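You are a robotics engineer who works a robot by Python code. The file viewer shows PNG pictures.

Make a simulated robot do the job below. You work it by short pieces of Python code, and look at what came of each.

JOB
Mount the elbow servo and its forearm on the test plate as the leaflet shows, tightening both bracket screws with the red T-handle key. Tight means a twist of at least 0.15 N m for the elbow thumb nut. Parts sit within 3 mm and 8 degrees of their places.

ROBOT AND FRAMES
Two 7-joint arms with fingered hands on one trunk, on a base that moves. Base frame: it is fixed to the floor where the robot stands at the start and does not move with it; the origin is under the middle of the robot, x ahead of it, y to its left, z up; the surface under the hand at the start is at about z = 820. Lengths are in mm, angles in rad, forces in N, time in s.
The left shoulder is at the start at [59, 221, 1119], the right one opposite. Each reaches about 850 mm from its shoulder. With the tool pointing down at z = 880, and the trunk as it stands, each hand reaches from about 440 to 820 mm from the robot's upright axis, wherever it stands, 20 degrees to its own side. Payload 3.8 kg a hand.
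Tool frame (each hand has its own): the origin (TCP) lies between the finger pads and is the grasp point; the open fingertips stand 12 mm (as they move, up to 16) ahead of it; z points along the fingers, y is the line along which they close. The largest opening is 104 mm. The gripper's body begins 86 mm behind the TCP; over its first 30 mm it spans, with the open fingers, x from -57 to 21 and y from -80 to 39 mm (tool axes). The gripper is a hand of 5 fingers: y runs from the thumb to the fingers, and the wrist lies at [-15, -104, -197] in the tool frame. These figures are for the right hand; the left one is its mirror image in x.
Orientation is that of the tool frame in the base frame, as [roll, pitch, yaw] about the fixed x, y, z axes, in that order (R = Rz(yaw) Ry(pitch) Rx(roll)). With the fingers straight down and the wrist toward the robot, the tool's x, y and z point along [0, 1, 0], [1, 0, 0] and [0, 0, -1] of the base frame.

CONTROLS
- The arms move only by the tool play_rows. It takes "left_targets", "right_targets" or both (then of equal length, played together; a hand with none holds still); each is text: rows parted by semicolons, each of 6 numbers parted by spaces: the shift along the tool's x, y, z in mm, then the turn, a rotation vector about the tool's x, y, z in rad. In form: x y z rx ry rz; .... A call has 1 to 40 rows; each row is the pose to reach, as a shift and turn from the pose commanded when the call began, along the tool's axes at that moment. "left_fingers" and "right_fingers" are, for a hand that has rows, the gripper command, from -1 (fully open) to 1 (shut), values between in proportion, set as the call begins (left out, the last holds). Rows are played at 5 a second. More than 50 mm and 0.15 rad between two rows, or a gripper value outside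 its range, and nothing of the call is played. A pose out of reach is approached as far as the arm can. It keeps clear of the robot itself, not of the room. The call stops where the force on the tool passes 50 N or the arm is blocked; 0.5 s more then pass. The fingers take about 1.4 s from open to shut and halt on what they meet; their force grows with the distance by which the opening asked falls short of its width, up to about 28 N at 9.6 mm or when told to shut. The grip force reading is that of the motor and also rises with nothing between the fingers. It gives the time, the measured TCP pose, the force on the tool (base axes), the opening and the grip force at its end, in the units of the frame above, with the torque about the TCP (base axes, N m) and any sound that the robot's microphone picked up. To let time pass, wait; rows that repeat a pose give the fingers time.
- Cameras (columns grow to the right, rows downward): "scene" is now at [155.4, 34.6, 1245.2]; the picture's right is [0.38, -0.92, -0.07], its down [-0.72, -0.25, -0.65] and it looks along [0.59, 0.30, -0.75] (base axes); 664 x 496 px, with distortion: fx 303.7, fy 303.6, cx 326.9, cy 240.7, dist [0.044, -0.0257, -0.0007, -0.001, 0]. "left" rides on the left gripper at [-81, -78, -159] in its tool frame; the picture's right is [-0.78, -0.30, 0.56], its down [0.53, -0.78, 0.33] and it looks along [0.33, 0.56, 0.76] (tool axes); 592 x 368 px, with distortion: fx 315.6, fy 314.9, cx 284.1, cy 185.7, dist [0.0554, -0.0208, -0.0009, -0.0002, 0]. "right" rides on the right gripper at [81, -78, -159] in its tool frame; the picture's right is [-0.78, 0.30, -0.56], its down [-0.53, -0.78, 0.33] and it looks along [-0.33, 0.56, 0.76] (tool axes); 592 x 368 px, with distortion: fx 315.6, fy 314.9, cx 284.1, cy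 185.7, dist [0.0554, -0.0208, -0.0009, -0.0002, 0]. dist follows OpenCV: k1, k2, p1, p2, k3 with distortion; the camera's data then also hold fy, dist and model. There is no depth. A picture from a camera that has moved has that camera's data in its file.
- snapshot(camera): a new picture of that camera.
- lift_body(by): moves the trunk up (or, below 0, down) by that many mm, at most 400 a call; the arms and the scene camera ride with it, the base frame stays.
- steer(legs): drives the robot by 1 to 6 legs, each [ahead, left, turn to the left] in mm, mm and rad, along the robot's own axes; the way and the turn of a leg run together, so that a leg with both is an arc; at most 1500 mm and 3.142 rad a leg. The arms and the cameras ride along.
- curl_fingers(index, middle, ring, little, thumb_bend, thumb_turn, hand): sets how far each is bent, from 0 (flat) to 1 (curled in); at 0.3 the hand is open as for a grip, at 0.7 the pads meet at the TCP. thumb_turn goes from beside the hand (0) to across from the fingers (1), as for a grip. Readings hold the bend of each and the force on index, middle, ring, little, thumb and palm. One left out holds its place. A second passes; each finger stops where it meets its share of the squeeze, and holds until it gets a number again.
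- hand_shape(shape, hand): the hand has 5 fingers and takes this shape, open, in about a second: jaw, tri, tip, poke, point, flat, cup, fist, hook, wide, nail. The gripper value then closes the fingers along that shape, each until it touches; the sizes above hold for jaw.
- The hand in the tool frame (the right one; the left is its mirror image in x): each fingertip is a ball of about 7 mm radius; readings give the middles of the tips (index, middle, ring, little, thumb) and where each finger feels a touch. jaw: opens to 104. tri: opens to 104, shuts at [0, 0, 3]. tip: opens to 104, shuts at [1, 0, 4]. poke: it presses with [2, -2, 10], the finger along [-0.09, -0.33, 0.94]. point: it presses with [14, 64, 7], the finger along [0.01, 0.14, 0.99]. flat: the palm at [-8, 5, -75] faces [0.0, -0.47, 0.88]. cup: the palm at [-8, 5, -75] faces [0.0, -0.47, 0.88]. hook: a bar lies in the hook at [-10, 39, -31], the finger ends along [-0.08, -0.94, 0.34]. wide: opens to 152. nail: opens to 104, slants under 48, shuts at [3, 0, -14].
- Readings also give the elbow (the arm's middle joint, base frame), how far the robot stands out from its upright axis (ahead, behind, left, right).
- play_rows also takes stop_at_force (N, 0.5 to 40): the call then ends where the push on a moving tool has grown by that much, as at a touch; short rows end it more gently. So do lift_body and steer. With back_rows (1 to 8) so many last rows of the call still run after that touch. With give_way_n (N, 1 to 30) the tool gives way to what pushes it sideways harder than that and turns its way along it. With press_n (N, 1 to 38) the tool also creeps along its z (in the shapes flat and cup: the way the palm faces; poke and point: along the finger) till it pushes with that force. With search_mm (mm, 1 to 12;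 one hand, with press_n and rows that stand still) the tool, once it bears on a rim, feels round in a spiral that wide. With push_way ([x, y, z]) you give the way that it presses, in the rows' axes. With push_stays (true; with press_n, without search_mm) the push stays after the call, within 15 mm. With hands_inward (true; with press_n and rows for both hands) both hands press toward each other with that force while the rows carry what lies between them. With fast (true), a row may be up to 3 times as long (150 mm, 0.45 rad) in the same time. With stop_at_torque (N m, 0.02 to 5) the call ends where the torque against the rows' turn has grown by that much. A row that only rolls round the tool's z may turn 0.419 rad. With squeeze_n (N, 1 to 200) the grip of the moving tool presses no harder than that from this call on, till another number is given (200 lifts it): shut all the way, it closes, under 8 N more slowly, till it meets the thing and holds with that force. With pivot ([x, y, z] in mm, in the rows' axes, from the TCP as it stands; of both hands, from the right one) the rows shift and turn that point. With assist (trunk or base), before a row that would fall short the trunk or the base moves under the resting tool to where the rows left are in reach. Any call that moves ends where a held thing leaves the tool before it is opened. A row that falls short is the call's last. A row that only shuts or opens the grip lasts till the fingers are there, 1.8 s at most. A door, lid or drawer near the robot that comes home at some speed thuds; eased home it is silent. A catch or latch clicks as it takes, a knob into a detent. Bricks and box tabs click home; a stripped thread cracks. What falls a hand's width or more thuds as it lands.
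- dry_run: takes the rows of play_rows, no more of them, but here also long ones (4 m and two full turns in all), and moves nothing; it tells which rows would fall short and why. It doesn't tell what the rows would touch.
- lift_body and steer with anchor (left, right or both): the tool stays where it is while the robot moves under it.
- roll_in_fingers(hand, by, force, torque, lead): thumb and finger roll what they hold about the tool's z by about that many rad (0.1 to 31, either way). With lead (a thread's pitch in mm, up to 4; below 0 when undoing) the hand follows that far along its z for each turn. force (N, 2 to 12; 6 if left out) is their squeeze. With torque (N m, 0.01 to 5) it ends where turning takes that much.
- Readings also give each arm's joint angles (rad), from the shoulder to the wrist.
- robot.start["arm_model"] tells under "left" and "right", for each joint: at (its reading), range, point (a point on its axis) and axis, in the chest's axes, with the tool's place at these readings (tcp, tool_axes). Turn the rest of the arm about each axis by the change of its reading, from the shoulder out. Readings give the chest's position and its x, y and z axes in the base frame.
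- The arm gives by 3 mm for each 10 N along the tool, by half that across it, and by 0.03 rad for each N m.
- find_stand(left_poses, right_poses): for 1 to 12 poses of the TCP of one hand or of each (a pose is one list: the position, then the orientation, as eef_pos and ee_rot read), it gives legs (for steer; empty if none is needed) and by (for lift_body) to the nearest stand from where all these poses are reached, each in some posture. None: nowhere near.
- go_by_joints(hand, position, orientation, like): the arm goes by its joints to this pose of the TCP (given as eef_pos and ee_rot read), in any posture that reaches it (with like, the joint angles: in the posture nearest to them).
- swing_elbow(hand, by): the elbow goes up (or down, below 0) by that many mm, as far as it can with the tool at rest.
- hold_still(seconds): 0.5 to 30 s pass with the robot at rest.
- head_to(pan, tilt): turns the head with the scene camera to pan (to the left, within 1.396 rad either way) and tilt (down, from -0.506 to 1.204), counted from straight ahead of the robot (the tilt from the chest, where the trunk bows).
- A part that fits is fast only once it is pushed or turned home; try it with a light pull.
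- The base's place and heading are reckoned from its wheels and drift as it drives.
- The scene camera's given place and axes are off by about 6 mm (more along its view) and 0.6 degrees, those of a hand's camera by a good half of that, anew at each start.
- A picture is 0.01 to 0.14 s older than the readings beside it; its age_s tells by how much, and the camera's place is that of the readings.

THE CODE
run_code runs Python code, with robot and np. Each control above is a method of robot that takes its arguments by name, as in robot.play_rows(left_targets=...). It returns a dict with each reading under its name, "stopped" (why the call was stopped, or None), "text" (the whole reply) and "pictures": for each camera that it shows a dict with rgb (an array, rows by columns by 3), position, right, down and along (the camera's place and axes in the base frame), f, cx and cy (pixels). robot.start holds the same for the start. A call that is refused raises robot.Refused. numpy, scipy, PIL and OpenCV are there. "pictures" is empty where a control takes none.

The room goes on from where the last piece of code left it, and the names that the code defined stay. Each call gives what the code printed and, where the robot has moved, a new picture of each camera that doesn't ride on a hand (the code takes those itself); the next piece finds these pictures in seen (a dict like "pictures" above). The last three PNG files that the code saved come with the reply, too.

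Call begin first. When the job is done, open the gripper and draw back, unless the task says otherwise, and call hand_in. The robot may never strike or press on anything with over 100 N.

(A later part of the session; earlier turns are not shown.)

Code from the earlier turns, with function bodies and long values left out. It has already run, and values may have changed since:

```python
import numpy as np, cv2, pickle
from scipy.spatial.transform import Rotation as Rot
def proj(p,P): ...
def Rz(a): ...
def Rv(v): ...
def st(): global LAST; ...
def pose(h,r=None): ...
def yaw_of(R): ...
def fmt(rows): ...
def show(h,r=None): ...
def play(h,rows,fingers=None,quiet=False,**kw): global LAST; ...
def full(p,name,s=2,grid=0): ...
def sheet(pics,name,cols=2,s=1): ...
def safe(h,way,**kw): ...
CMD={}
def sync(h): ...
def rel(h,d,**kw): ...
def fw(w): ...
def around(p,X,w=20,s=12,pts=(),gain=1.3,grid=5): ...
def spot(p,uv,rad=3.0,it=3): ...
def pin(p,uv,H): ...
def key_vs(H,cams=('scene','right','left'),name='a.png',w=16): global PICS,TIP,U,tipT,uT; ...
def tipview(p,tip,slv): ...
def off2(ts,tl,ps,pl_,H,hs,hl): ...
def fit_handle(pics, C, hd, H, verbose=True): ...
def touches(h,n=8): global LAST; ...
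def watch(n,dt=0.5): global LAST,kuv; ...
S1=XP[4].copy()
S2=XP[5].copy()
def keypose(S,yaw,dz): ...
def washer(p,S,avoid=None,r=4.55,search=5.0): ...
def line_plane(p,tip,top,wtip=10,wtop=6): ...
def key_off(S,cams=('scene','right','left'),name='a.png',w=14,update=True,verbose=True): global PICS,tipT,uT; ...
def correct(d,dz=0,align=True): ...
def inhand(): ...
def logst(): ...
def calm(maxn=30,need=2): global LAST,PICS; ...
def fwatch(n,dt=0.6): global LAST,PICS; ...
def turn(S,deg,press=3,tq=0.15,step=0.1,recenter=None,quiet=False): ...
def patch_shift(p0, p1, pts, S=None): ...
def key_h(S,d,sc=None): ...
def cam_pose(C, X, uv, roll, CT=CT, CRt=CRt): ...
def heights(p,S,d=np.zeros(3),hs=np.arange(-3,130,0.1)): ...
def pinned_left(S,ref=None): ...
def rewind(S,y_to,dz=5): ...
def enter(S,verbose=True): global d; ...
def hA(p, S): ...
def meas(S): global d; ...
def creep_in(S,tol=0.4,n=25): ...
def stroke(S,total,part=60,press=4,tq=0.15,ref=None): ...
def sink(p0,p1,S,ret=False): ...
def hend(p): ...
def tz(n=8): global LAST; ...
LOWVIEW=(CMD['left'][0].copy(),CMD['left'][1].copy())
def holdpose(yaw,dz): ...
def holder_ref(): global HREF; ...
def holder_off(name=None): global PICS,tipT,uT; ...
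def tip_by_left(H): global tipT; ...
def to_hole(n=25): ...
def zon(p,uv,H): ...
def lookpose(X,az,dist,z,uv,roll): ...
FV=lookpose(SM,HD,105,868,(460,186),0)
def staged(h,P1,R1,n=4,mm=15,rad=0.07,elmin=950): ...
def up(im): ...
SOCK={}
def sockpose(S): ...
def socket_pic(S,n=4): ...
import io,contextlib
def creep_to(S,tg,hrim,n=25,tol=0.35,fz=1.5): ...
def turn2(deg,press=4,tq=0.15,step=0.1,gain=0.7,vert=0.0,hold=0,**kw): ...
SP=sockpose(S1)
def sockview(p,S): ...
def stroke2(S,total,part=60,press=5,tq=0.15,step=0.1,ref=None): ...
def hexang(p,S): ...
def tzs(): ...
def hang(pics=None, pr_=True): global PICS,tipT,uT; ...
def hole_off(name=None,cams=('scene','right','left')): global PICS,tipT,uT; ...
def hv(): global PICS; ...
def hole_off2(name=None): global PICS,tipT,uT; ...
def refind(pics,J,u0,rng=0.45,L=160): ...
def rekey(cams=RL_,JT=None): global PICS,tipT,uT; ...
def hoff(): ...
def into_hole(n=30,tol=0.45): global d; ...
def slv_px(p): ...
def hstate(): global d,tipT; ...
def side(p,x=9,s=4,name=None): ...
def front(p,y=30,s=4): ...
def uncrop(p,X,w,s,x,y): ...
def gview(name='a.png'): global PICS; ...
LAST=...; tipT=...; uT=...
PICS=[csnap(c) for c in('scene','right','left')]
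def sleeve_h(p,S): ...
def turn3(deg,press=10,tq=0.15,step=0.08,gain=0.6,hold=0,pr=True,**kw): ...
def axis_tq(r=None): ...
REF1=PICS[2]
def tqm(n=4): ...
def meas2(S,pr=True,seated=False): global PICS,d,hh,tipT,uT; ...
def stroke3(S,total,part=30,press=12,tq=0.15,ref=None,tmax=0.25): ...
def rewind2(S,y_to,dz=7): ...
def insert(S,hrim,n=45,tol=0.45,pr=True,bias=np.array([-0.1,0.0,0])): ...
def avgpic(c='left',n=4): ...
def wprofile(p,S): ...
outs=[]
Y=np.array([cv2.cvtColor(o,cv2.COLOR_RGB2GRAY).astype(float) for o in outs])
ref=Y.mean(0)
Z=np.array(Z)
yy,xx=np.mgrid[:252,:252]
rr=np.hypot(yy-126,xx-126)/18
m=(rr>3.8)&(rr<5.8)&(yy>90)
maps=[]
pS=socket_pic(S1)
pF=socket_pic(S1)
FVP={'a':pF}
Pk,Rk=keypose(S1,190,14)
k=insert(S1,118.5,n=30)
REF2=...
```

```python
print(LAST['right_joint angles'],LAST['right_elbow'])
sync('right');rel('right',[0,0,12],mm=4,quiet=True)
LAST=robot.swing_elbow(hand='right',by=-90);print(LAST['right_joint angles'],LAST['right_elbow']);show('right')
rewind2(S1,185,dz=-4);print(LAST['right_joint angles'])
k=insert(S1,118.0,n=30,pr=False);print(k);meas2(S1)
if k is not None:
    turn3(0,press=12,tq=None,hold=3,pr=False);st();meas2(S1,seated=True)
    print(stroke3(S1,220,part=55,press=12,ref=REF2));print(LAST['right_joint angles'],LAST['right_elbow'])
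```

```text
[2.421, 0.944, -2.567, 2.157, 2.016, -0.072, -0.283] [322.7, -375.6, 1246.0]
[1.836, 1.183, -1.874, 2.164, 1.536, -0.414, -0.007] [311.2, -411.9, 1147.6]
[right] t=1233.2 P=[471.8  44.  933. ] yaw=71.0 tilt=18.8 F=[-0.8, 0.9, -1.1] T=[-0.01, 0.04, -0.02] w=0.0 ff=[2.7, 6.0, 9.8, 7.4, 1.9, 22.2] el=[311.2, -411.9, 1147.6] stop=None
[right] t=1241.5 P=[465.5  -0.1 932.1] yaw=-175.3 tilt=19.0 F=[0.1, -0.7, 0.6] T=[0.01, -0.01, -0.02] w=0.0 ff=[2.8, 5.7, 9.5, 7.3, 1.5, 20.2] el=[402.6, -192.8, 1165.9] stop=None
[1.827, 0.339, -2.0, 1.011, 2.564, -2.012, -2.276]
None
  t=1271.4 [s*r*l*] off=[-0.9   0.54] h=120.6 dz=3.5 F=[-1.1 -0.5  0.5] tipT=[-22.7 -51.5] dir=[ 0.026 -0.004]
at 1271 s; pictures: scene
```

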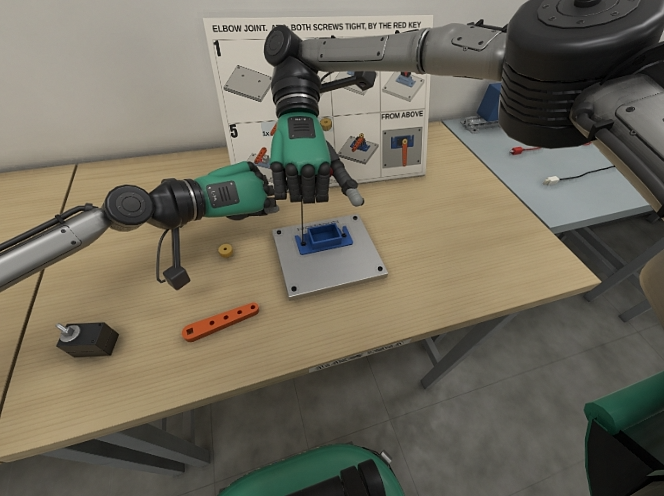

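```python
sync('right');rel('right',[0,0,4],quiet=True)
Pk,Rk=keypose(S1,168,8);safe('right',[(Pk,Rk)],mm=10,rad=0.06);print(LAST['right_joint angles'])
k=insert(S1,118.0,n=25);print(k,LAST['right_joint angles'])
```

```text
[right] t=1273.6 P=[459.8   6.7 935.7] yaw=167.6 tilt=20.2 F=[-0.3, 0.8, -0.1] T=[0.05, 0.0, 0.02] w=0.0 ff=[3.6, 6.0, 10.0, 9.5, 1.6, 21.5] el=[403.2, -237.3, 1159.4] stop=None
   > right_touch: [[10.5, 18.2, -67.5], [-11.1, 1.6, -70.0], [-28.2, -1.8, -70.1], [-41.9, -1.8, -68.9], [22.9, 10.9, -69.2]]
   > right joints allow a turn about the tool's z of: [5.061, -0.873]
[1.822, 0.492, -1.948, 1.141, 2.663, -1.829, -2.044]
  t=1274.1 [s*r*l*] off=[ 0.59 -0.24] h=124.4 dz=7.1 F=[-0.  -0.2  0.1] tipT=[-21.9 -51. ] dir=[ 0.006 -0.002]
  t=1275.3 [s*r*l*] off=[-0.2  0.2] h=121.3 dz=3.7 F=[ 0.1  0.1 -0.2] tipT=[-22.4 -50.9] dir=[-0.003 -0.001]
  t=1276.5 [s*r*l*] off=[-1.15  0.5 ] h=118.0 dz=-0.4 F=[ 0.  -0.3  1.4] tipT=[-21.7 -48.3] dir=[-0.007  0.003]
  t=1277.5 [s*r*l*] off=[0.16 0.75] h=119.2 dz=2.0 F=[ 0.   0.  -0.1] tipT=[-22.6 -50. ] dir=[-0.007  0.004]
  t=1278.5 [s*r*l*] off=[-0.66 -0.37] h=119.8 dz=2.9 F=[-0.   0.  -0.4] tipT=[-21.6 -49.3] dir=[-0.009  0.007]
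  t=1279.3 [s*r*l*] off=[-0.66 -0.34] h=119.7 dz=2.8 F=[-0.3 -0.  -0.4] tipT=[-21.7 -49.4] dir=[-0.009  0.006]
  t=1280.1 [s*r*l*] off=[-0.37 -0.45] h=119.8 dz=2.8 F=[ 0.   0.  -0.4] tipT=[-21.6 -49.7] dir=[-0.009  0.006]
  t=1281.0 [s*r*l*] off=[ 0.83 -0.41] h=119.0 dz=2.8 F=[-0.3 -0.2 -0.8] tipT=[-22.6 -49.4] dir=[-0.008  0.006]
  t=1281.9 [s*r*l*] off=[-0.13  1.34] h=120.1 dz=2.6 F=[ 0.1  0.1 -0.2] tipT=[-22.4 -49.7] dir=[-0.01   0.008]
  t=1282.9 [s*r*l*] off=[-0.57 -0.46] h=120.3 dz=2.1 F=[-0.   0.3 -0.5] tipT=[-21.4 -49.7] dir=[-0.005  0.001]
  t=1283.7 [s*r*l*] off=[-0.39 -0.54] h=120.4 dz=2.1 F=[-0.2 -0.  -0.2] tipT=[-21.3 -49.9] dir=[-0.005  0.   ]
  t=1284.8 [s*r*l*] off=[ 0.82 -0.46] h=119.3 dz=1.7 F=[ 0.2 -0.1 -0.3] tipT=[-23.1 -50.1] dir=[-0.003 -0.001]
  t=1285.7 [s*r*l*] off=[-0.09 -0.22] h=120.0 dz=3.3 F=[ 0.4  0.3 -0.5] tipT=[-21.2 -50.6] dir=[-0.004 -0.001]
  t=1287.1 [s*r*l*] off=[-0.48  0.33] h=117.7 dz=0.6 F=[0.4 0.2 3.3] tipT=[-20.7 -50.7] dir=[-0.008  0.001]
  t=1288.2 [s*r*l*] off=[ 1.02 -0.74] h=117.7 dz=1.2 F=[-0.4 -0.3 -0.2] tipT=[-20.6 -53.4] dir=[ 0.006 -0.008]
  t=1289.1 [s*r*l*] off=[ 0.36 -0.81] h=120.5 dz=2.9 F=[ 0.1  0.2 -0.8] tipT=[-21.6 -52.5] dir=[ 0.006 -0.009]
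  t=1290.1 [s*r*l*] off=[0.12 1.09] h=119.8 dz=2.4 F=[ 0.3  0.2 -0.5] tipT=[-21.7 -50.9] dir=[-0.     0.001]
  t=1291.1 [s*r*l*] off=[ 0.9  -0.63] h=119.3 dz=1.6 F=[-0.2  0.3 -0.2] tipT=[-22.2 -52.8] dir=[ 0.007 -0.009]
  t=1292.1 [s*r*l*] off=[ 0.21 -0.28] h=120.4 dz=3.2 F=[-0.1 -0.  -0.3] tipT=[-21.6 -52.3] dir=[ 0.005 -0.007]
  t=1293.5 [s*r*l*] off=[-0.07  0.97] h=118.3 dz=0.7 F=[0.3 0.4 2.6] tipT=[-21.4 -50.7] dir=[0.002 0.003]
  t=1294.5 [s*r*l*] off=[ 0.65 -1.06] h=117.6 dz=0.1 F=[-0.1  0.3 -0.6] tipT=[-22.2 -52.6] dir=[ 0.007 -0.009]
  t=1295.5 [s*r*l*] off=[-0.54  1.06] h=121.2 dz=2.7 F=[ 0.3 -0.2 -0.3] tipT=[-21.5 -52.4] dir=[0.    0.001]
  t=1296.5 [s*r*l*] off=[ 0.38 -0.92] h=119.7 dz=2.4 F=[-0.  -0.2 -0.3] tipT=[-21.5 -52.7] dir=[ 0.009 -0.012]
  t=1297.4 [s*r*l*] off=[-0.36 -0.84] h=119.3 dz=2.7 F=[ 0.   0.1 -0.1] tipT=[-20.9 -52.8] dir=[ 0.009 -0.012]
  t=1298.4 [s*r*l*] off=[-0.47  0.93] h=119.8 dz=1.8 F=[ 0.3  0.4 -0.2] tipT=[-21.8 -50.9] dir=[ 0.003 -0.002]
None [1.796, 0.489, -1.922, 1.134, 2.648, -1.833, -2.039]
at 1299 s; pictures: scene
```

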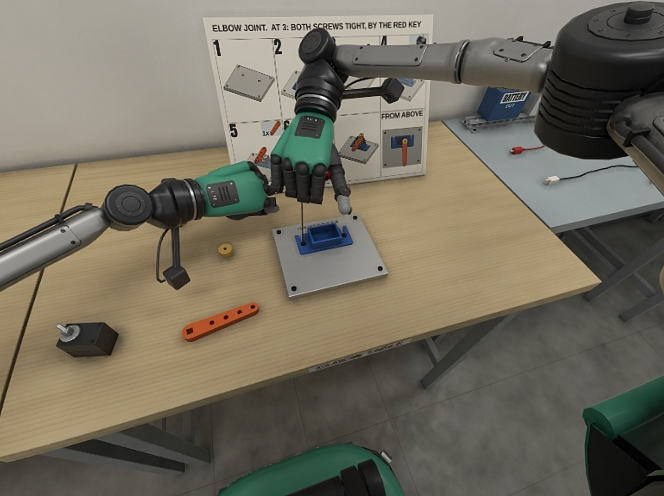

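```python
def insert(S,hrim,n=45,tol=0.7,pr=True,bias=np.array([0.1,-0.1,0])):
    for i in range(n):
        st();d,h,F=meas2(S,pr);e=d-bias;ne=np.linalg.norm(e)
        P,R=pose('right');hp=(P+R@tipT)[2]-S[2]+117.3
        if h is None or abs(h-hp)>4: h=hp
        if F[2]>1.5 and ne<0.9 and h<hrim-1.1: return i
        if ne>1.6 and h<hrim+0.8: correct(e*0.5,float(np.clip(hrim+2.0-h,2,6)),align=False)
        elif F[2]>0.8: correct(e/max(ne,0.05)*0.6,0.5 if F[2]>3.5 else (-0.4 if F[2]<2 else 0),align=False)
        elif h>hrim+5: correct(e*0.7,-min(12,h-hrim-3),align=True)
        elif ne>tol and h>hrim+0.5: correct(e*0.45,0.0 if h<hrim+2.5 else -1.0,align=False)
        else: correct(e*0.2,-float(np.clip((h-hrim)+0.8,1.0,3.0)),align=False)
    return None
k=insert(S1,118.0,n=25);print(k)
```

```text
t=1299.2 [s*r*l*] off=[-0.53  0.99] h=119.9 dz=1.9 F=[-0.2 -0.1 -0.4] tipT=[-21.9 -50.8] dir=[ 0.002 -0.001]
  t=1300.1 [s*r*l*] off=[-0.26 -0.61] h=119.5 dz=2.2 F=[0.2 0.5 0.1] tipT=[-21.5 -52.3] dir=[ 0.008 -0.01 ]
  t=1301.1 [s*r*l*] off=[-0.82 -0.46] h=117.5 dz=0.7 F=[-0.1 -0.1  0.4] tipT=[-21.3 -52.8] dir=[ 0.006 -0.009]
  t=1302.1 [s*r*l*] off=[-1.22  0.4 ] h=118.0 dz=-0.2 F=[ 0.2 -0.4  3.7] tipT=[-22.8 -50.5] dir=[-0.005 -0.   ]
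  t=1303.3 [s*r*l*] off=[-1.22  0.41] h=118.0 dz=-0.2 F=[-0.  -1.3  1.8] tipT=[-23.  -50.8] dir=[-0.005 -0.001]
  t=1304.4 [s*r*l*] off=[-1.25  0.53] h=118.0 dz=0.7 F=[ 0.6 -0.6  3.4] tipT=[-21.2 -49.4] dir=[-0.011  0.001]
  t=1305.6 [s*r*l*] off=[-0.9  -0.36] h=117.8 dz=0.3 F=[-0.2 -0.   1.4] tipT=[-22. -48.] dir=[-0.007 -0.   ]
  t=1306.7 [s*r*l*] off=[-0.89  0.1 ] h=117.6 dz=0.7 F=[-0.3 -0.4  3.8] tipT=[-21.1 -48.5] dir=[-0.011 -0.002]
  t=1307.6 [s*r*l*] off=[-0.55 -0.27] h=117.4 dz=0.7 F=[-0.6 -0.3  1.4] tipT=[-21.1 -49. ] dir=[-0.01  -0.004]
  t=1308.6 [s*r*l*] off=[ 0.56 -0.49] h=117.3 dz=-0.3 F=[-0.6 -0.4  1.1] tipT=[-22.  -49.1] dir=[-0.012 -0.003]
  t=1309.8 [s*r*l*] off=[ 0.59 -0.32] h=117.4 dz=-1.1 F=[-0.4 -0.6  2.8] tipT=[-22.  -50.5] dir=[-0.006 -0.004]
  t=1310.7 [s*r*l*] off=[-0.01  0.6 ] h=117.8 dz=0.1 F=[-0.3 -0.9  3.2] tipT=[-21.9 -50.8] dir=[-0.005 -0.   ]
  t=1311.7 [s*r*l*] off=[ 0.6  -0.49] h=117.2 dz=0.6 F=[-0.7  0.   3.5] tipT=[-20.6 -49.3] dir=[-0.003 -0.006]
  t=1312.7 [s*r*l*] off=[ 0.6  -0.51] h=117.3 dz=0.0 F=[-0.2 -0.1  3. ] tipT=[-21.4 -49.7] dir=[ 0.002 -0.007]
  t=1313.5 [s*r*l*] off=[ 0.51 -0.45] h=117.3 dz=0.1 F=[-0.6 -0.3  3.2] tipT=[-21.4 -49.6] dir=[ 0.002 -0.007]
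  t=1314.4 [s*r*l*] off=[-0.04  0.58] h=117.9 dz=0.0 F=[-0.4 -1.1  3.5] tipT=[-21.  -49.8] dir=[-0.001 -0.001]
  t=1315.2 [s*r*l*] off=[0.13 0.57] h=118.0 dz=0.0 F=[-0.4 -1.   3.4] tipT=[-21.  -49.9] dir=[-0.001 -0.001]
  t=1316.1 [s*r*l*] off=[ 0.51 -0.39] h=117.3 dz=-0.5 F=[ 0.  -0.2  2.9] tipT=[-22.3 -50.8] dir=[ 0.007 -0.008]
  t=1316.9 [s*r*l*] off=[ 0.49 -0.54] h=117.2 dz=-0.5 F=[-0.1  0.2  3.2] tipT=[-22.1 -50.9] dir=[ 0.008 -0.008]
  t=1317.9 [s*r*l*] off=[0.01 0.53] h=118.0 dz=-0.6 F=[-0.2 -0.4  3.3] tipT=[-21.9 -51.8] dir=[ 0.004 -0.001]
  t=1318.8 [s*r*l*] off=[ 0.61 -0.47] h=117.1 dz=-0.6 F=[ 0.2 -0.1  3.4] tipT=[-21.5 -52.9] dir=[ 0.011 -0.009]
  t=1319.6 [s*r*l*] off=[ 0.53 -0.56] h=117.3 dz=-0.6 F=[-0.4  0.   3.3] tipT=[-21.5 -52.9] dir=[ 0.01  -0.008]
  t=1320.5 [s*r*l*] off=[ 0.67 -0.5 ] h=117.2 dz=-0.5 F=[ 0.2 -0.   3.2] tipT=[-21.  -52.7] dir=[ 0.014 -0.009]
  t=1321.4 [s*r*l*] off=[-0.04  0.62] h=117.9 dz=-0.3 F=[ 0.6 -0.6  3.1] tipT=[-21.4 -51.9] dir=[ 0.009 -0.001]
  t=1322.4 [s*r*l*] off=[ 0.53 -0.43] h=117.3 dz=0.2 F=[0.2 0.3 2.9] tipT=[-20.7 -52.7] dir=[ 0.015 -0.009]
None
at 1323 s; pictures: scene
```

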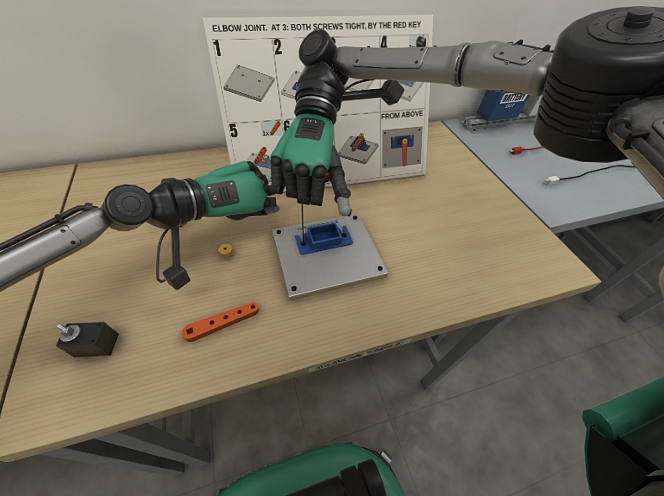

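```python
for i in range(7):
    r=turn3(10,press=5,pr=False,gain=0.5);st();print(round(yaw_of(pose('right')[1])),axis_tq(),end='');d,h,F=meas2(S1)
    if np.linalg.norm(d)>1.6: break
with contextlib.redirect_stdout(io.StringIO()): key_off(S1,update=False,name='a.png')
```

```text
158 0.006  t=1324.5 [s*r*l*] off=[-0.75  0.03] h=116.0 dz=-1.2 F=[0.4 0.3 1.6] tipT=[-21.5 -52.3] dir=[ 0.005 -0.008]
148 0.034  t=1326.1 [s*r*l*] off=[ 0.04 -0.02] h=116.0 dz=-1.4 F=[-0.1 -0.2  3. ] tipT=[-21.6 -54.1] dir=[ 0.008 -0.003]
138 0.038  t=1327.6 [s*r*l*] off=[ 1.02 -0.19] h=115.9 dz=-3.2 F=[ 0.1 -0.3  4.8] tipT=[-21.1 -53.4] dir=[0.003 0.003]
128 -0.001  t=1329.1 [r*l*] off=[ 0.94 -0.92] h=115.8 dz=-2.0 F=[0.  0.  3.8] tipT=[-20.3 -54.6] dir=[-0.    -0.002]
118 -0.01  t=1330.6 [r*l*] off=[ 0.54 -1.3 ] h=115.6 dz=-1.6 F=[0.2 0.3 5.5] tipT=[-20.  -54.3] dir=[-0.002 -0.008]
108 0.047  t=1332.0 [s*r*l*] off=[ 0.59 -0.37] h=115.7 dz=-0.6 F=[-0.7 -0.3  4.9] tipT=[-20.6 -53.7] dir=[-0.003 -0.   ]
98 -0.033  t=1333.5 [s*r*l*] off=[0.42 0.04] h=115.8 dz=-1.1 F=[0.4 0.2 4.5] tipT=[-20.6 -54.6] dir=[ 0.002 -0.004]
at 1333 s; pictures: scene, a.png
```

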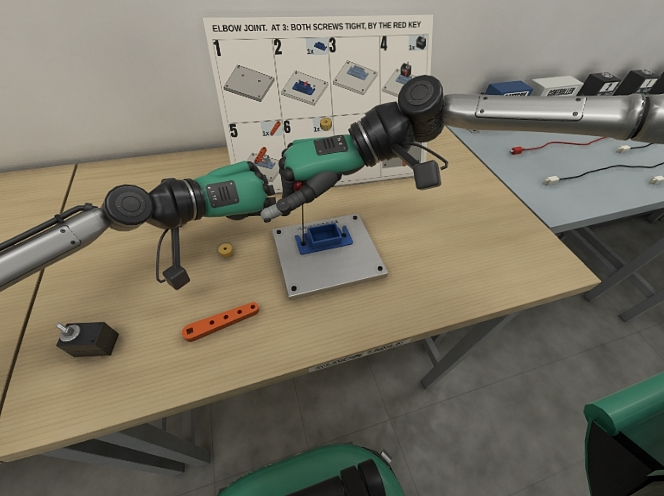

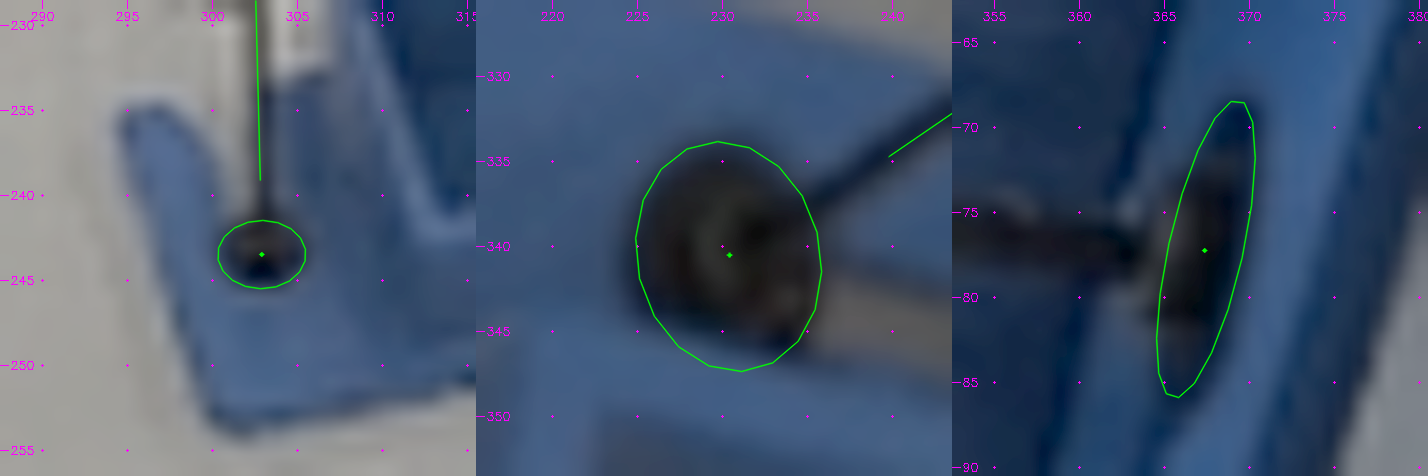

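```python
def unroll(deg,press=10):
    global tipT,uT
    P0,Ra=CMD['right'];JT_=tipT-155*uT;Jw=P0+Ra@JT_;rows=[]
    for i in range(1,7):
        Ri=Ra@Rv([np.radians(deg)*i/6,0,0]);p=Jw-Ri@JT_;rows.append(np.r_[Ra.T@(p-P0),Rot.from_matrix(Ra.T@Ri).as_rotvec()])
    r=play('right',rows,None,True,press_n=press,push_way=[float(x) for x in (Ra.T@[0,0,-1.]).round(4)],stop_at_force=None) if False else play('right',rows,None,True,press_n=press,push_way=[float(x) for x in (Ra.T@[0,0,-1.]).round(4)])
    sync('right');Rr=Rv([-np.radians(deg),0,0]);uT=Rr@uT;tipT=JT_+155*uT;show('right')
turn3(0,press=10,tq=None,hold=2,pr=False);st();meas2(S1,seated=True);print(uT,Rv([-0.07,0,0])@uT)
for i in range(2):
    unroll(4);st();meas2(S1,seated=True);print(uT,LAST['right_finger forces'])
    if np.linalg.norm(d)>1.6 or hh>117: break
```

```text
t=1335.3 [s*r*l*] off=[ 0.45 -0.19] h=116.4 dz=-1.8 F=[-0.1  0.1  8.4] tipT=[-19.7 -53.2] dir=[0.002 0.   ]
[-0.012 -0.366  0.931] [-0.012 -0.3    0.954]
[right] t=1336.8 P=[462.1  35.6 926.4] yaw=97.8 tilt=17.9 F=[-2.5, -0.6, 11.1] T=[-0.11, -0.03, -0.01] w=0.0 ff=[3.8, 5.1, 6.2, 10.6, 1.5, 23.7] el=[329.7, -389.9, 1158.6] stop=None
  t=1337.3 [s*r*l*] off=[ 0.36 -0.23] h=116.1 dz=-1.6 F=[-2.   0.7 10.7] tipT=[-21.1 -43.6] dir=[ 0.007 -0.011]
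[-0.015 -0.317  0.948] [3.8, 5.1, 6.3, 10.5, 1.6, 23.6]
[right] t=1338.8 P=[462.8  31.7 925.5] yaw=97.8 tilt=14.0 F=[-3.3, 1.8, 10.3] T=[0.01, 0.04, -0.01] w=0.0 ff=[4.3, 4.0, 6.1, 12.2, 1.5, 23.9] el=[335.2, -384.6, 1168.3] stop=None
  t=1339.4 [s*r*l*] off=[ 0.27 -0.2 ] h=116.3 dz=-1.7 F=[-2.5  0.9 10.3] tipT=[-21.3 -33.8] dir=[ 0.007 -0.012]
[-0.022 -0.251  0.968] [4.3, 4.2, 6.2, 12.1, 1.5, 24.0]
at 1339 s; pictures: scene
```

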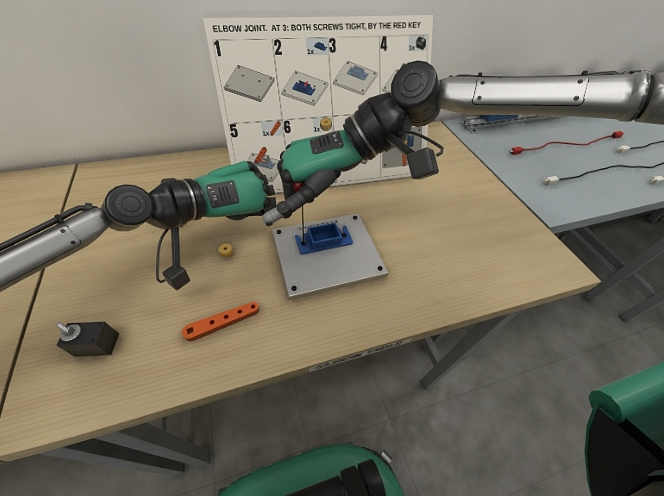

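```python
def turn3(deg,press=10,tq=0.15,step=0.08,gain=0.6,hold=0,pr=True,relief=0.8,**kw):
    P0,Ra=CMD['right'];Pm,Rm=pose('right');u=Rm@uT;Tp=P0+Ra@tipT
    F=np.array(LAST.get('right_mean force',[0,0,0]),float);F[2]=0;sh=F*relief if np.linalg.norm(F)>0.8 else F*0
    w=np.cross(u,[0,0,-1.])*gain
    n=max(3,int(np.ceil(abs(np.radians(deg))/step)));rows=[]
    for i in range(1,n+1):
        f=min(1,i/3);Ri=Rz(-np.radians(deg)*i/n)@Rv(w*f)@Ra;p=Tp+sh*f-Ri@tipT
        rows.append(np.r_[Ra.T@(p-P0),Rot.from_matrix(Ra.T@Ri).as_rotvec()])
    rows+=[rows[-1]]*hold
    if deg>20:
        t=robot.dry_run(right_targets=fmt(rows))['text']
        if not t.startswith('every row'): print('SKIP',t[:200]);return None
    if press: kw['press_n']=press;kw['push_way']=[float(x) for x in (Ra.T@[0,0,-1.]).round(4)]
    if tq: kw['stop_at_torque']=tq
    r=play('right',rows,None,True,**kw);sync('right')
    if pr: show('right')
    for l in r['text'].split('\n'):
        if not l.startswith(('left_','right_','time_s','trunk travel','robot x','stands out','chest ','head pan','right joints')): print('   >',l)
    return r
turn3(0,press=12,tq=None,hold=2,pr=False);st();meas2(S1,seated=True)
print(stroke3(S1,135,part=34,press=12));print(LAST['right_joint angles'],LAST['right_elbow'])
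```

```text
t=1341.2 [s*r*l*] off=[ 0.34 -0.26] h=116.2 dz=-3.3 F=[-1.4  1.1 12. ] tipT=[-22.4 -33.9] dir=[ 0.013 -0.012]
yaw 64 T 0.049 0.03 [3.7, 4.4, 7.0, 9.7, 1.7, 26.0] None
  t=1344.7 [s*r*l*] off=[-0.23 -0.13] h=116.3 dz=-1.9 F=[-0.   0.  11.9] tipT=[-23.7 -35.4] dir=[ 0.017 -0.012]
yaw 30 T 0.028 0.024 [3.5, 4.7, 6.9, 10.1, 2.0, 26.2] None
  t=1348.2 [s*r*l*] off=[-0.12 -0.16] h=116.6 dz=-2.6 F=[-0.6  1.  12.7] tipT=[-23.4 -36.2] dir=[-0.003 -0.009]
yaw -4 T 0.036 0.009 [3.4, 4.8, 7.2, 10.0, 2.1, 26.4] None
  t=1351.7 [r*] off=[-0.15 -0.14] h=116.7 dz=-1.6 F=[ 0.2  0.6 12.2] tipT=[-21.2 -35.1] dir=[-0.007 -0.002]
yaw -37 T 0.017 0.005 [3.7, 4.8, 6.9, 10.6, 2.0, 26.1] None
  t=1355.2 [s*r*l*] off=[ 0.11 -0.45] h=116.6 dz=-2.8 F=[ 1.1  0.6 11.6] tipT=[-23.9 -33.4] dir=[ 0.008 -0.009]
135.22642539453253
[1.784, 0.428, -1.787, 1.916, 0.918, -2.014, 2.33] [402.7, -215.9, 1152.7]
at 1355 s; pictures: scene
```

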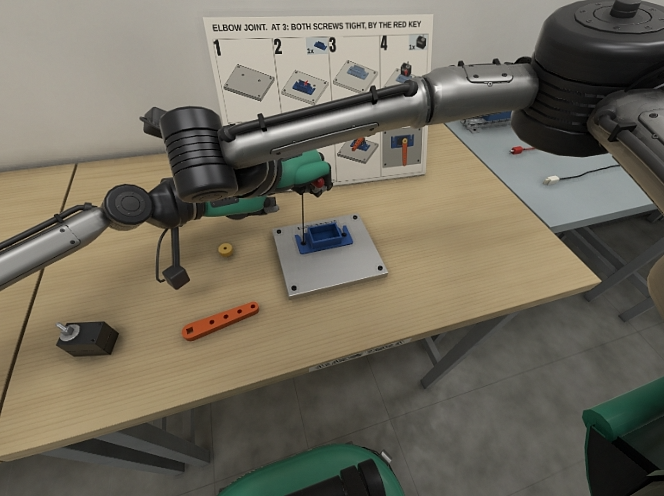

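```python
def insert(S,hrim,n=45,tol=0.7,pr=True,bias=np.array([0.1,-0.1,0])):
    nc=0
    for i in range(n):
        st();d,h,F=meas2(S,pr);e=d-bias;ne=np.linalg.norm(e)
        P,R=pose('right');hp=(P+R@tipT)[2]-S[2]+117.3
        if h is None or abs(h-hp)>4: h=hp
        if F[2]>1.5 and ne<1.1 and h<hrim-0.9: return i
        if ne>1.6 and h<hrim+0.8: correct(e*0.5,float(np.clip(hrim+2.0-h,2,6)),align=False)
        elif F[2]>0.8:
            nc+=1
            if ne<0.85 and nc%2==0: turn3(8,press=4,pr=False,gain=0.3)
            else: correct(e/max(ne,0.05)*0.6,0.5 if F[2]>3.5 else (-0.4 if F[2]<2 else 0),align=False)
        elif h>hrim+5: correct(e*0.7,-min(12,h-hrim-3),align=True)
        elif ne>tol and h>hrim+0.5: correct(e*0.45,0.0 if h<hrim+2.5 else -1.0,align=False)
        else: correct(e*0.2,-float(np.clip((h-hrim)+0.8,1.0,3.0)),align=False)
    return None
def cycle(S,hrim,yend=-37,press=12,pr=False,back=185):
    y=yaw_of(pose('right')[1]);rewind2(S,y+back)
    k=insert(S,hrim,n=35,pr=pr);print('insert',k,end='');meas2(S)
    if k is None: return 'fail'
    turn3(0,press=press,tq=None,hold=2,pr=False);st();meas2(S,seated=True)
    if uT[1]<-0.30: unroll(3);st();meas2(S,seated=True)
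    tot=yaw_of(pose('right')[1])%360-yend;a=stroke3(S,tot,part=tot/4+0.1,press=press)
    return 'tight?' if a<tot-3 else 'ok'
s=cycle(S1,117.6,pr=True);print(s)
```

```text
[right] t=1364.4 P=[464.2   7.2 929.9] yaw=147.4 tilt=14.8 F=[0.2, -0.5, -0.9] T=[-0.01, -0.03, 0.01] w=0.0 ff=[4.0, 4.6, 7.3, 10.8, 1.7, 15.5] el=[383.2, -298.7, 1144.1] stop=None
  t=1364.9 [s*r*l*] off=[ 4.38 -3.78] h=118.8 dz=2.1 F=[ 0.2 -0.2 -0. ] tipT=[-25.2 -36.7] dir=[ 0.023 -0.008]
  t=1366.0 [s*r*l*] off=[ 2.65 -2.49] h=119.3 dz=2.7 F=[ 0.  -0.2 -0.1] tipT=[-24.4 -38.5] dir=[ 0.023 -0.012]
  t=1367.0 [s*r*l*] off=[ 0.74 -0.59] h=120.9 dz=2.8 F=[-0.   0.5 -0.2] tipT=[-24.2 -38.1] dir=[0.019 0.001]
  t=1368.2 [s*r*l*] off=[ 0.34 -0.71] h=120.1 dz=1.9 F=[ 0.1 -0.2 -0.6] tipT=[-24.4 -36.8] dir=[ 0.019 -0.002]
  t=1369.4 [s*r*l*] off=[ 0.33 -0.83] h=118.0 dz=1.0 F=[-0.1  0.3  1.7] tipT=[-23.1 -38.5] dir=[ 0.026 -0.007]
  t=1370.5 [s*r*l*] off=[ 0.67 -0.81] h=117.8 dz=0.1 F=[-0.4 -0.5  3. ] tipT=[-23.1 -39.4] dir=[ 0.028 -0.017]
  t=1371.2 [s*r*l*] off=[ 0.57 -0.73] h=117.7 dz=-0.0 F=[-0.4 -0.2  2.7] tipT=[-23.3 -39.4] dir=[ 0.028 -0.016]
  t=1372.4 [s*r*l*] off=[0.37 0.07] h=118.2 dz=0.6 F=[ 0.3 -0.4  3.5] tipT=[-23.2 -40.2] dir=[ 0.032 -0.015]
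  t=1373.9 [s*r*l*] off=[ 0.87 -0.45] h=118.1 dz=-0.9 F=[-0.7  0.3  3.6] tipT=[-24.6 -39.4] dir=[ 0.024 -0.017]
  t=1374.6 [s*r*l*] off=[ 0.84 -0.47] h=118.1 dz=-0.4 F=[-0.8 -0.2  3.7] tipT=[-23.4 -41.7] dir=[ 0.025 -0.023]
  t=1376.1 [r*l*] off=[ 1.8  -2.14] h=117.4 dz=-0.1 F=[ 0.3 -0.1  4.2] tipT=[-24.1 -44. ] dir=[ 0.025 -0.033]
  t=1377.1 [r*l*] off=[ 0.77 -1.12] h=118.7 dz=0.8 F=[ 0.1  0.1 -0.2] tipT=[-24.  -42.5] dir=[ 0.02  -0.032]
  t=1377.9 [r*l*] off=[ 0.78 -1.28] h=118.8 dz=0.9 F=[-0.   0.1 -0.4] tipT=[-23.8 -42.6] dir=[ 0.02  -0.031]
  t=1378.8 [r*l*] off=[0.03 0.  ] h=118.9 dz=-0.7 F=[ 0.1 -0.  -0.1] tipT=[-24.2 -43.9] dir=[ 0.02  -0.031]
  t=1379.7 [r*l*] off=[ 0.21 -0.2 ] h=118.3 dz=-0.5 F=[ 0.4 -0.1  2.4] tipT=[-23.2 -43.7] dir=[ 0.022 -0.035]
  t=1380.7 [r*l*] off=[ 0.25 -0.42] h=118.2 dz=0.9 F=[0.4 0.1 3. ] tipT=[-24.2 -44.3] dir=[ 0.027 -0.034]
  t=1382.3 [r*l*] off=[ 0.35 -0.64] h=116.9 dz=-0.8 F=[ 0.6 -0.2  1.7] tipT=[-22.6 -45. ] dir=[ 0.015 -0.029]
  t=1383.5 [r*l*] off=[ 0.38 -0.69] h=116.8 dz=-1.8 F=[0.2 0.4 3.4] tipT=[-23.2 -46.6] dir=[ 0.02  -0.037]
  t=1385.0 [s*r*l*] off=[0.2  0.05] h=117.2 dz=-2.5 F=[-0.2  0.2  5. ] tipT=[-23.9 -45.6] dir=[ 0.01 -0.01]
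  t=1386.0 [s*r*l*] off=[ 0.26 -0.11] h=117.1 dz=-1.8 F=[0.2 0.2 2.9] tipT=[-24.7 -46.2] dir=[ 0.013 -0.011]
  t=1387.5 [s*r*l*] off=[-0.07  0.06] h=117.0 dz=-1.0 F=[1.  0.6 3.4] tipT=[-23.1 -45.9] dir=[ 0.006 -0.016]
  t=1388.4 [s*r*l*] off=[0.   0.12] h=116.9 dz=-1.8 F=[-0.1 -0.2  4.6] tipT=[-23.2 -45.4] dir=[-0.    -0.018]
  t=1389.9 [s*r*l*] off=[-0.14  0.05] h=116.9 dz=-2.0 F=[0.2 0.  3.7] tipT=[-24.3 -45.7] dir=[-0.001 -0.007]
  t=1390.6 [s*r*l*] off=[-0.17  0.03] h=116.9 dz=-2.0 F=[0.  0.2 3.7] tipT=[-24.3 -45.7] dir=[-0.001 -0.007]
  t=1392.2 [s*r*l*] off=[-0.    0.19] h=116.8 dz=-2.8 F=[-0.1 -0.   3.7] tipT=[-23.1 -43.7] dir=[ 0.    -0.009]
  t=1393.1 [s*r*l*] off=[0.01 0.12] h=116.8 dz=-2.7 F=[-0.2  0.2  3.9] tipT=[-23.1 -43.7] dir=[ 0.002 -0.007]
  t=1394.6 [s*r*l*] off=[0.14 0.11] h=116.9 dz=-2.1 F=[ 0.2 -0.2  2.7] tipT=[-22.7 -43.3] dir=[-0.    -0.008]
  t=1395.6 [s*r*l*] off=[ 0.21 -0.  ] h=116.7 dz=-2.1 F=[-0.1  0.1  3.7] tipT=[-23.8 -42.8] dir=[ 0.    -0.007]
  t=1397.2 [s*r*l*] off=[-0.01 -0.34] h=116.8 dz=-2.6 F=[-0.4 -0.1  3.6] tipT=[-23.3 -44.1] dir=[-0.005 -0.003]
  t=1398.1 [s*r*l*] off=[ 0.03 -0.25] h=116.6 dz=-2.8 F=[-0.3  0.   3.1] tipT=[-22.  -44.7] dir=[-0.008 -0.009]
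insert 29  t=1398.1 [s*r*l*] off=[ 0.09 -0.23] h=116.7 dz=-2.8 F=[-0.3  0.   3.1] tipT=[-22.1 -44.7] dir=[-0.008 -0.009]
  t=1399.8 [s*r*l*] off=[ 0.09 -0.29] h=115.8 dz=-2.5 F=[-0.8  0.3 11.7] tipT=[-21.5 -45.1] dir=[-0.004 -0.006]
[right] t=1401.5 P=[467.2  40.6 927.3] yaw=75.4 tilt=15.7 F=[-1.2, 1.0, 9.7] T=[-0.09, -0.11, 0.03] w=0.0 ff=[4.3, 3.5, 6.6, 13.6, 1.8, 22.5] el=[314.7, -406.8, 1161.2] stop=None
  t=1402.0 [s*r*l*] off=[ 0.11 -0.33] h=115.6 dz=-0.8 F=[-0.8  1.   9.6] tipT=[-23.2 -37.8] dir=[ 0.002 -0.009]
yaw 48 T 0.041 -0.007 [3.8, 3.5, 6.6, 13.5, 2.1, 24.9] None
  t=1405.3 [r*l*] off=[-0.11 -0.2 ] h=116.1 dz=-1.9 F=[-0.2  1.4 11.1] tipT=[-22.9 -37.3] dir=[-0.001 -0.01 ]
yaw 19 T 0.028 0.005 [3.8, 3.6, 7.0, 13.3, 2.2, 25.4] None
  t=1408.7 [s*r*l*] off=[-0.36  0.36] h=116.6 dz=-2.3 F=[-0.4  0.4 10.4] tipT=[-23.6 -39.1] dir=[-0.007 -0.002]
yaw -9 T 0.036 -0.013 [3.6, 3.6, 6.8, 13.2, 2.0, 27.1] None
  t=1411.9 [r*l*] off=[-0.19 -0.07] h=116.4 dz=-3.2 F=[ 0.2  0.5 12.4] tipT=[-22.6 -37.7] dir=[0.003 0.   ]
yaw -37 T -0.023 -0.006 [3.7, 3.7, 7.0, 13.1, 2.2, 28.0] None
  t=1415.3 [s*r*l*] off=[-0.17 -0.14] h=116.3 dz=-1.4 F=[ 0.3 -0.  13.7] tipT=[-23.9 -36.7] dir=[-0.   -0.01]
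ok
at 1415 s; pictures: scene
```

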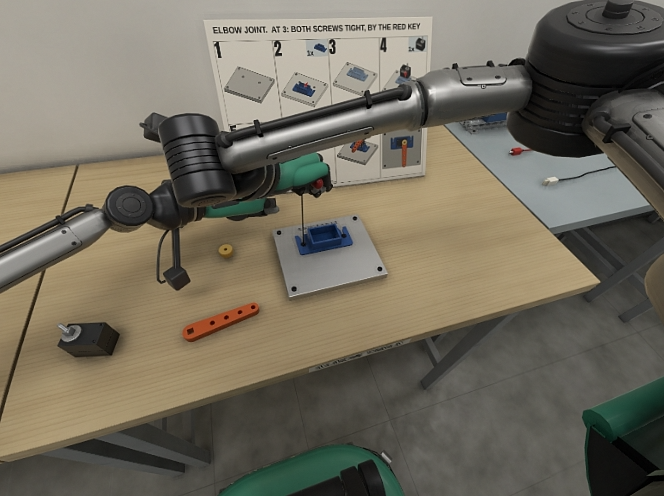

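```python
pN=avgpic();pN['rgb']=np.clip(pN['rgb'],0,255).astype(np.uint8)
def vplane(p,S,s=30,w=9):
    v=(S-p['position'])[:2];v/=np.linalg.norm(v);t=np.array([v[1],-v[0],0])
    a,z=np.meshgrid(np.arange(-w,w,1/s),np.arange(8,-7,-1/s));X=S+a.reshape(-1,1)*t+z.reshape(-1,1)*[0,0,1.];uv=proj(p,X).astype(np.float32)
    im=cv2.remap(p['rgb'],uv[:,0].reshape(a.shape),uv[:,1].reshape(a.shape),cv2.INTER_CUBIC);return (255*(im/255.)**(1/1.8)).astype(np.uint8)
def align_to(ref,im,mask):
    M=np.eye(2,3,dtype=np.float32);g=lambda x:cv2.GaussianBlur(cv2.cvtColor(x,cv2.COLOR_RGB2GRAY),(0,0),3).astype(np.float32)
    best=None;G0,G1=g(ref),g(im)
    for dx in range(-75,76,3):
        for dy in range(-75,76,3):
            W=np.roll(G1,(-dy,-dx),(0,1));a=W[mask];b=G0[mask];e=np.corrcoef(a[::7],b[::7])[0,1]
            if best is None or e>best[0]: best=(e,dx,dy)
    return np.roll(im,(-best[2],-best[1]),(0,1))
ims=[vplane(q,S1) for q in (REF1,REF2,pN)]
mask=np.ones(ims[0].shape[:2],bool);mask[:60]=mask[-60:]=False;mask[:,:60]=mask[:,-60:]=False;mask[:290,130:410]=False
ims=[ims[0]]+[align_to(ims[0],x,mask) for x in ims[1:]]
for im in ims:
    for y in (150,180,210,240): im[y,::6]=(255,0,255)
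sheet(ims,'a.png',3)
```

```text
at 1415 s; pictures: a.png
```

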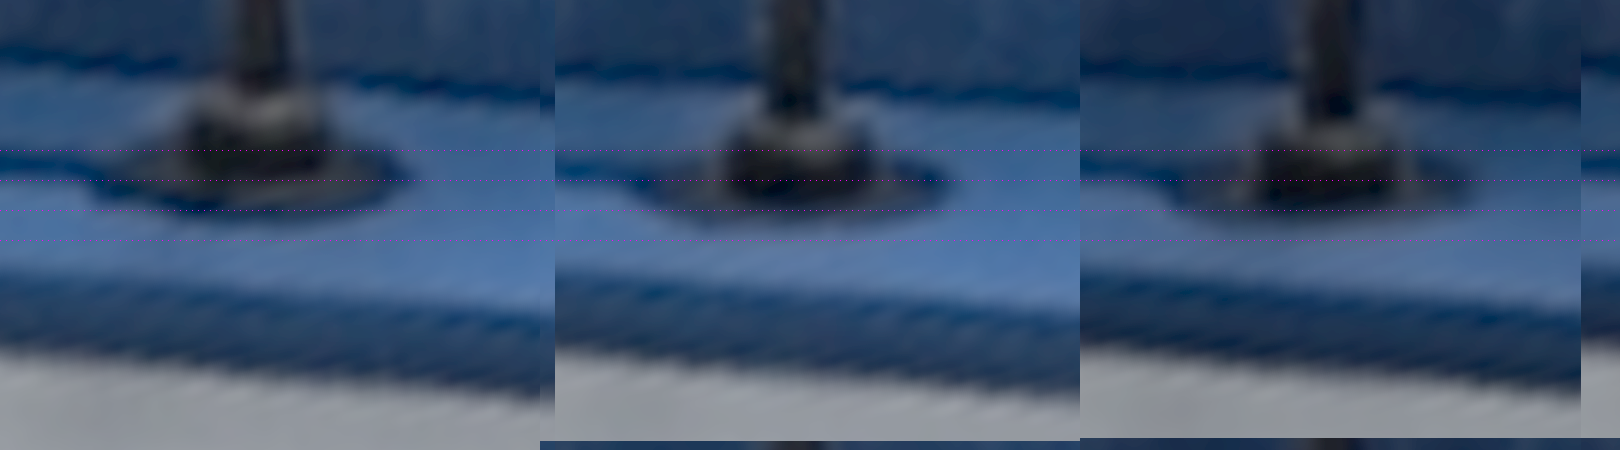

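```python
def quietly(f,*a,**k):
    with contextlib.redirect_stdout(io.StringIO()) as o: r=f(*a,**k)
    for l in o.getvalue().split('\n'):
        if 'SKIP' in l or 'stopped' in l or 'sound' in l or 'out of reach' in l: print(l)
    return r
def look1(fv=True):
    y=yaw_of(pose('right')[1])
    sync('right');rel('right',[0,0,60],mm=6,quiet=True)
    if y<30: Pk,Rk=keypose(S1,60,62);safe('right',[(Pk,Rk)],mm=15,rad=0.1)
    safe('right',[(CMD['right'][0]+[10,-170,20],None)],mm=15)
    sync('left');safe('left',[(LOWVIEW[0]+[0,10,35],LOWVIEW[1])],mm=12)
    staged('left',SP[0]+[0,0,25],SP[1],n=4,elmin=890);staged('left',SP[0],SP[1],n=1,elmin=880)
    pS=socket_pic(S1);staged('left',SP[0]+[0,0,25],SP[1],n=1,elmin=880);pF=None
    if fv:
        staged('left',*FV,n=3,elmin=870);pF=socket_pic(S1);staged('left',SP[0]+[0,0,25],SP[1],n=3,elmin=870)
    return pS,pF
def back1():
    staged('left',LOWVIEW[0]+[0,10,35],LOWVIEW[1],n=4,elmin=890);staged('left',*LOWVIEW,n=1,elmin=900)
Y_END=yaw_of(pose('right')[1])
pS,pF=quietly(look1);SOCK['S1d']=pS;FVP['b']=pF;print(Y_END,hexang(pS,S1))
sheet([sockview(SOCK['S1c'],S1),sockview(pS,S1)],'a.png',2)
sheet([up(around(q,S+[0,0,1],26,12,gain=1.8,grid=0)) for q in (FVP['a'],pF) for S in (S1,S2)],'b.png',2)
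```

```text
-37.39944468772587 (np.float64(-0.1), np.float64(0.049), np.float64(1.09))
at 1448 s; pictures: scene, a.png, b.png
```

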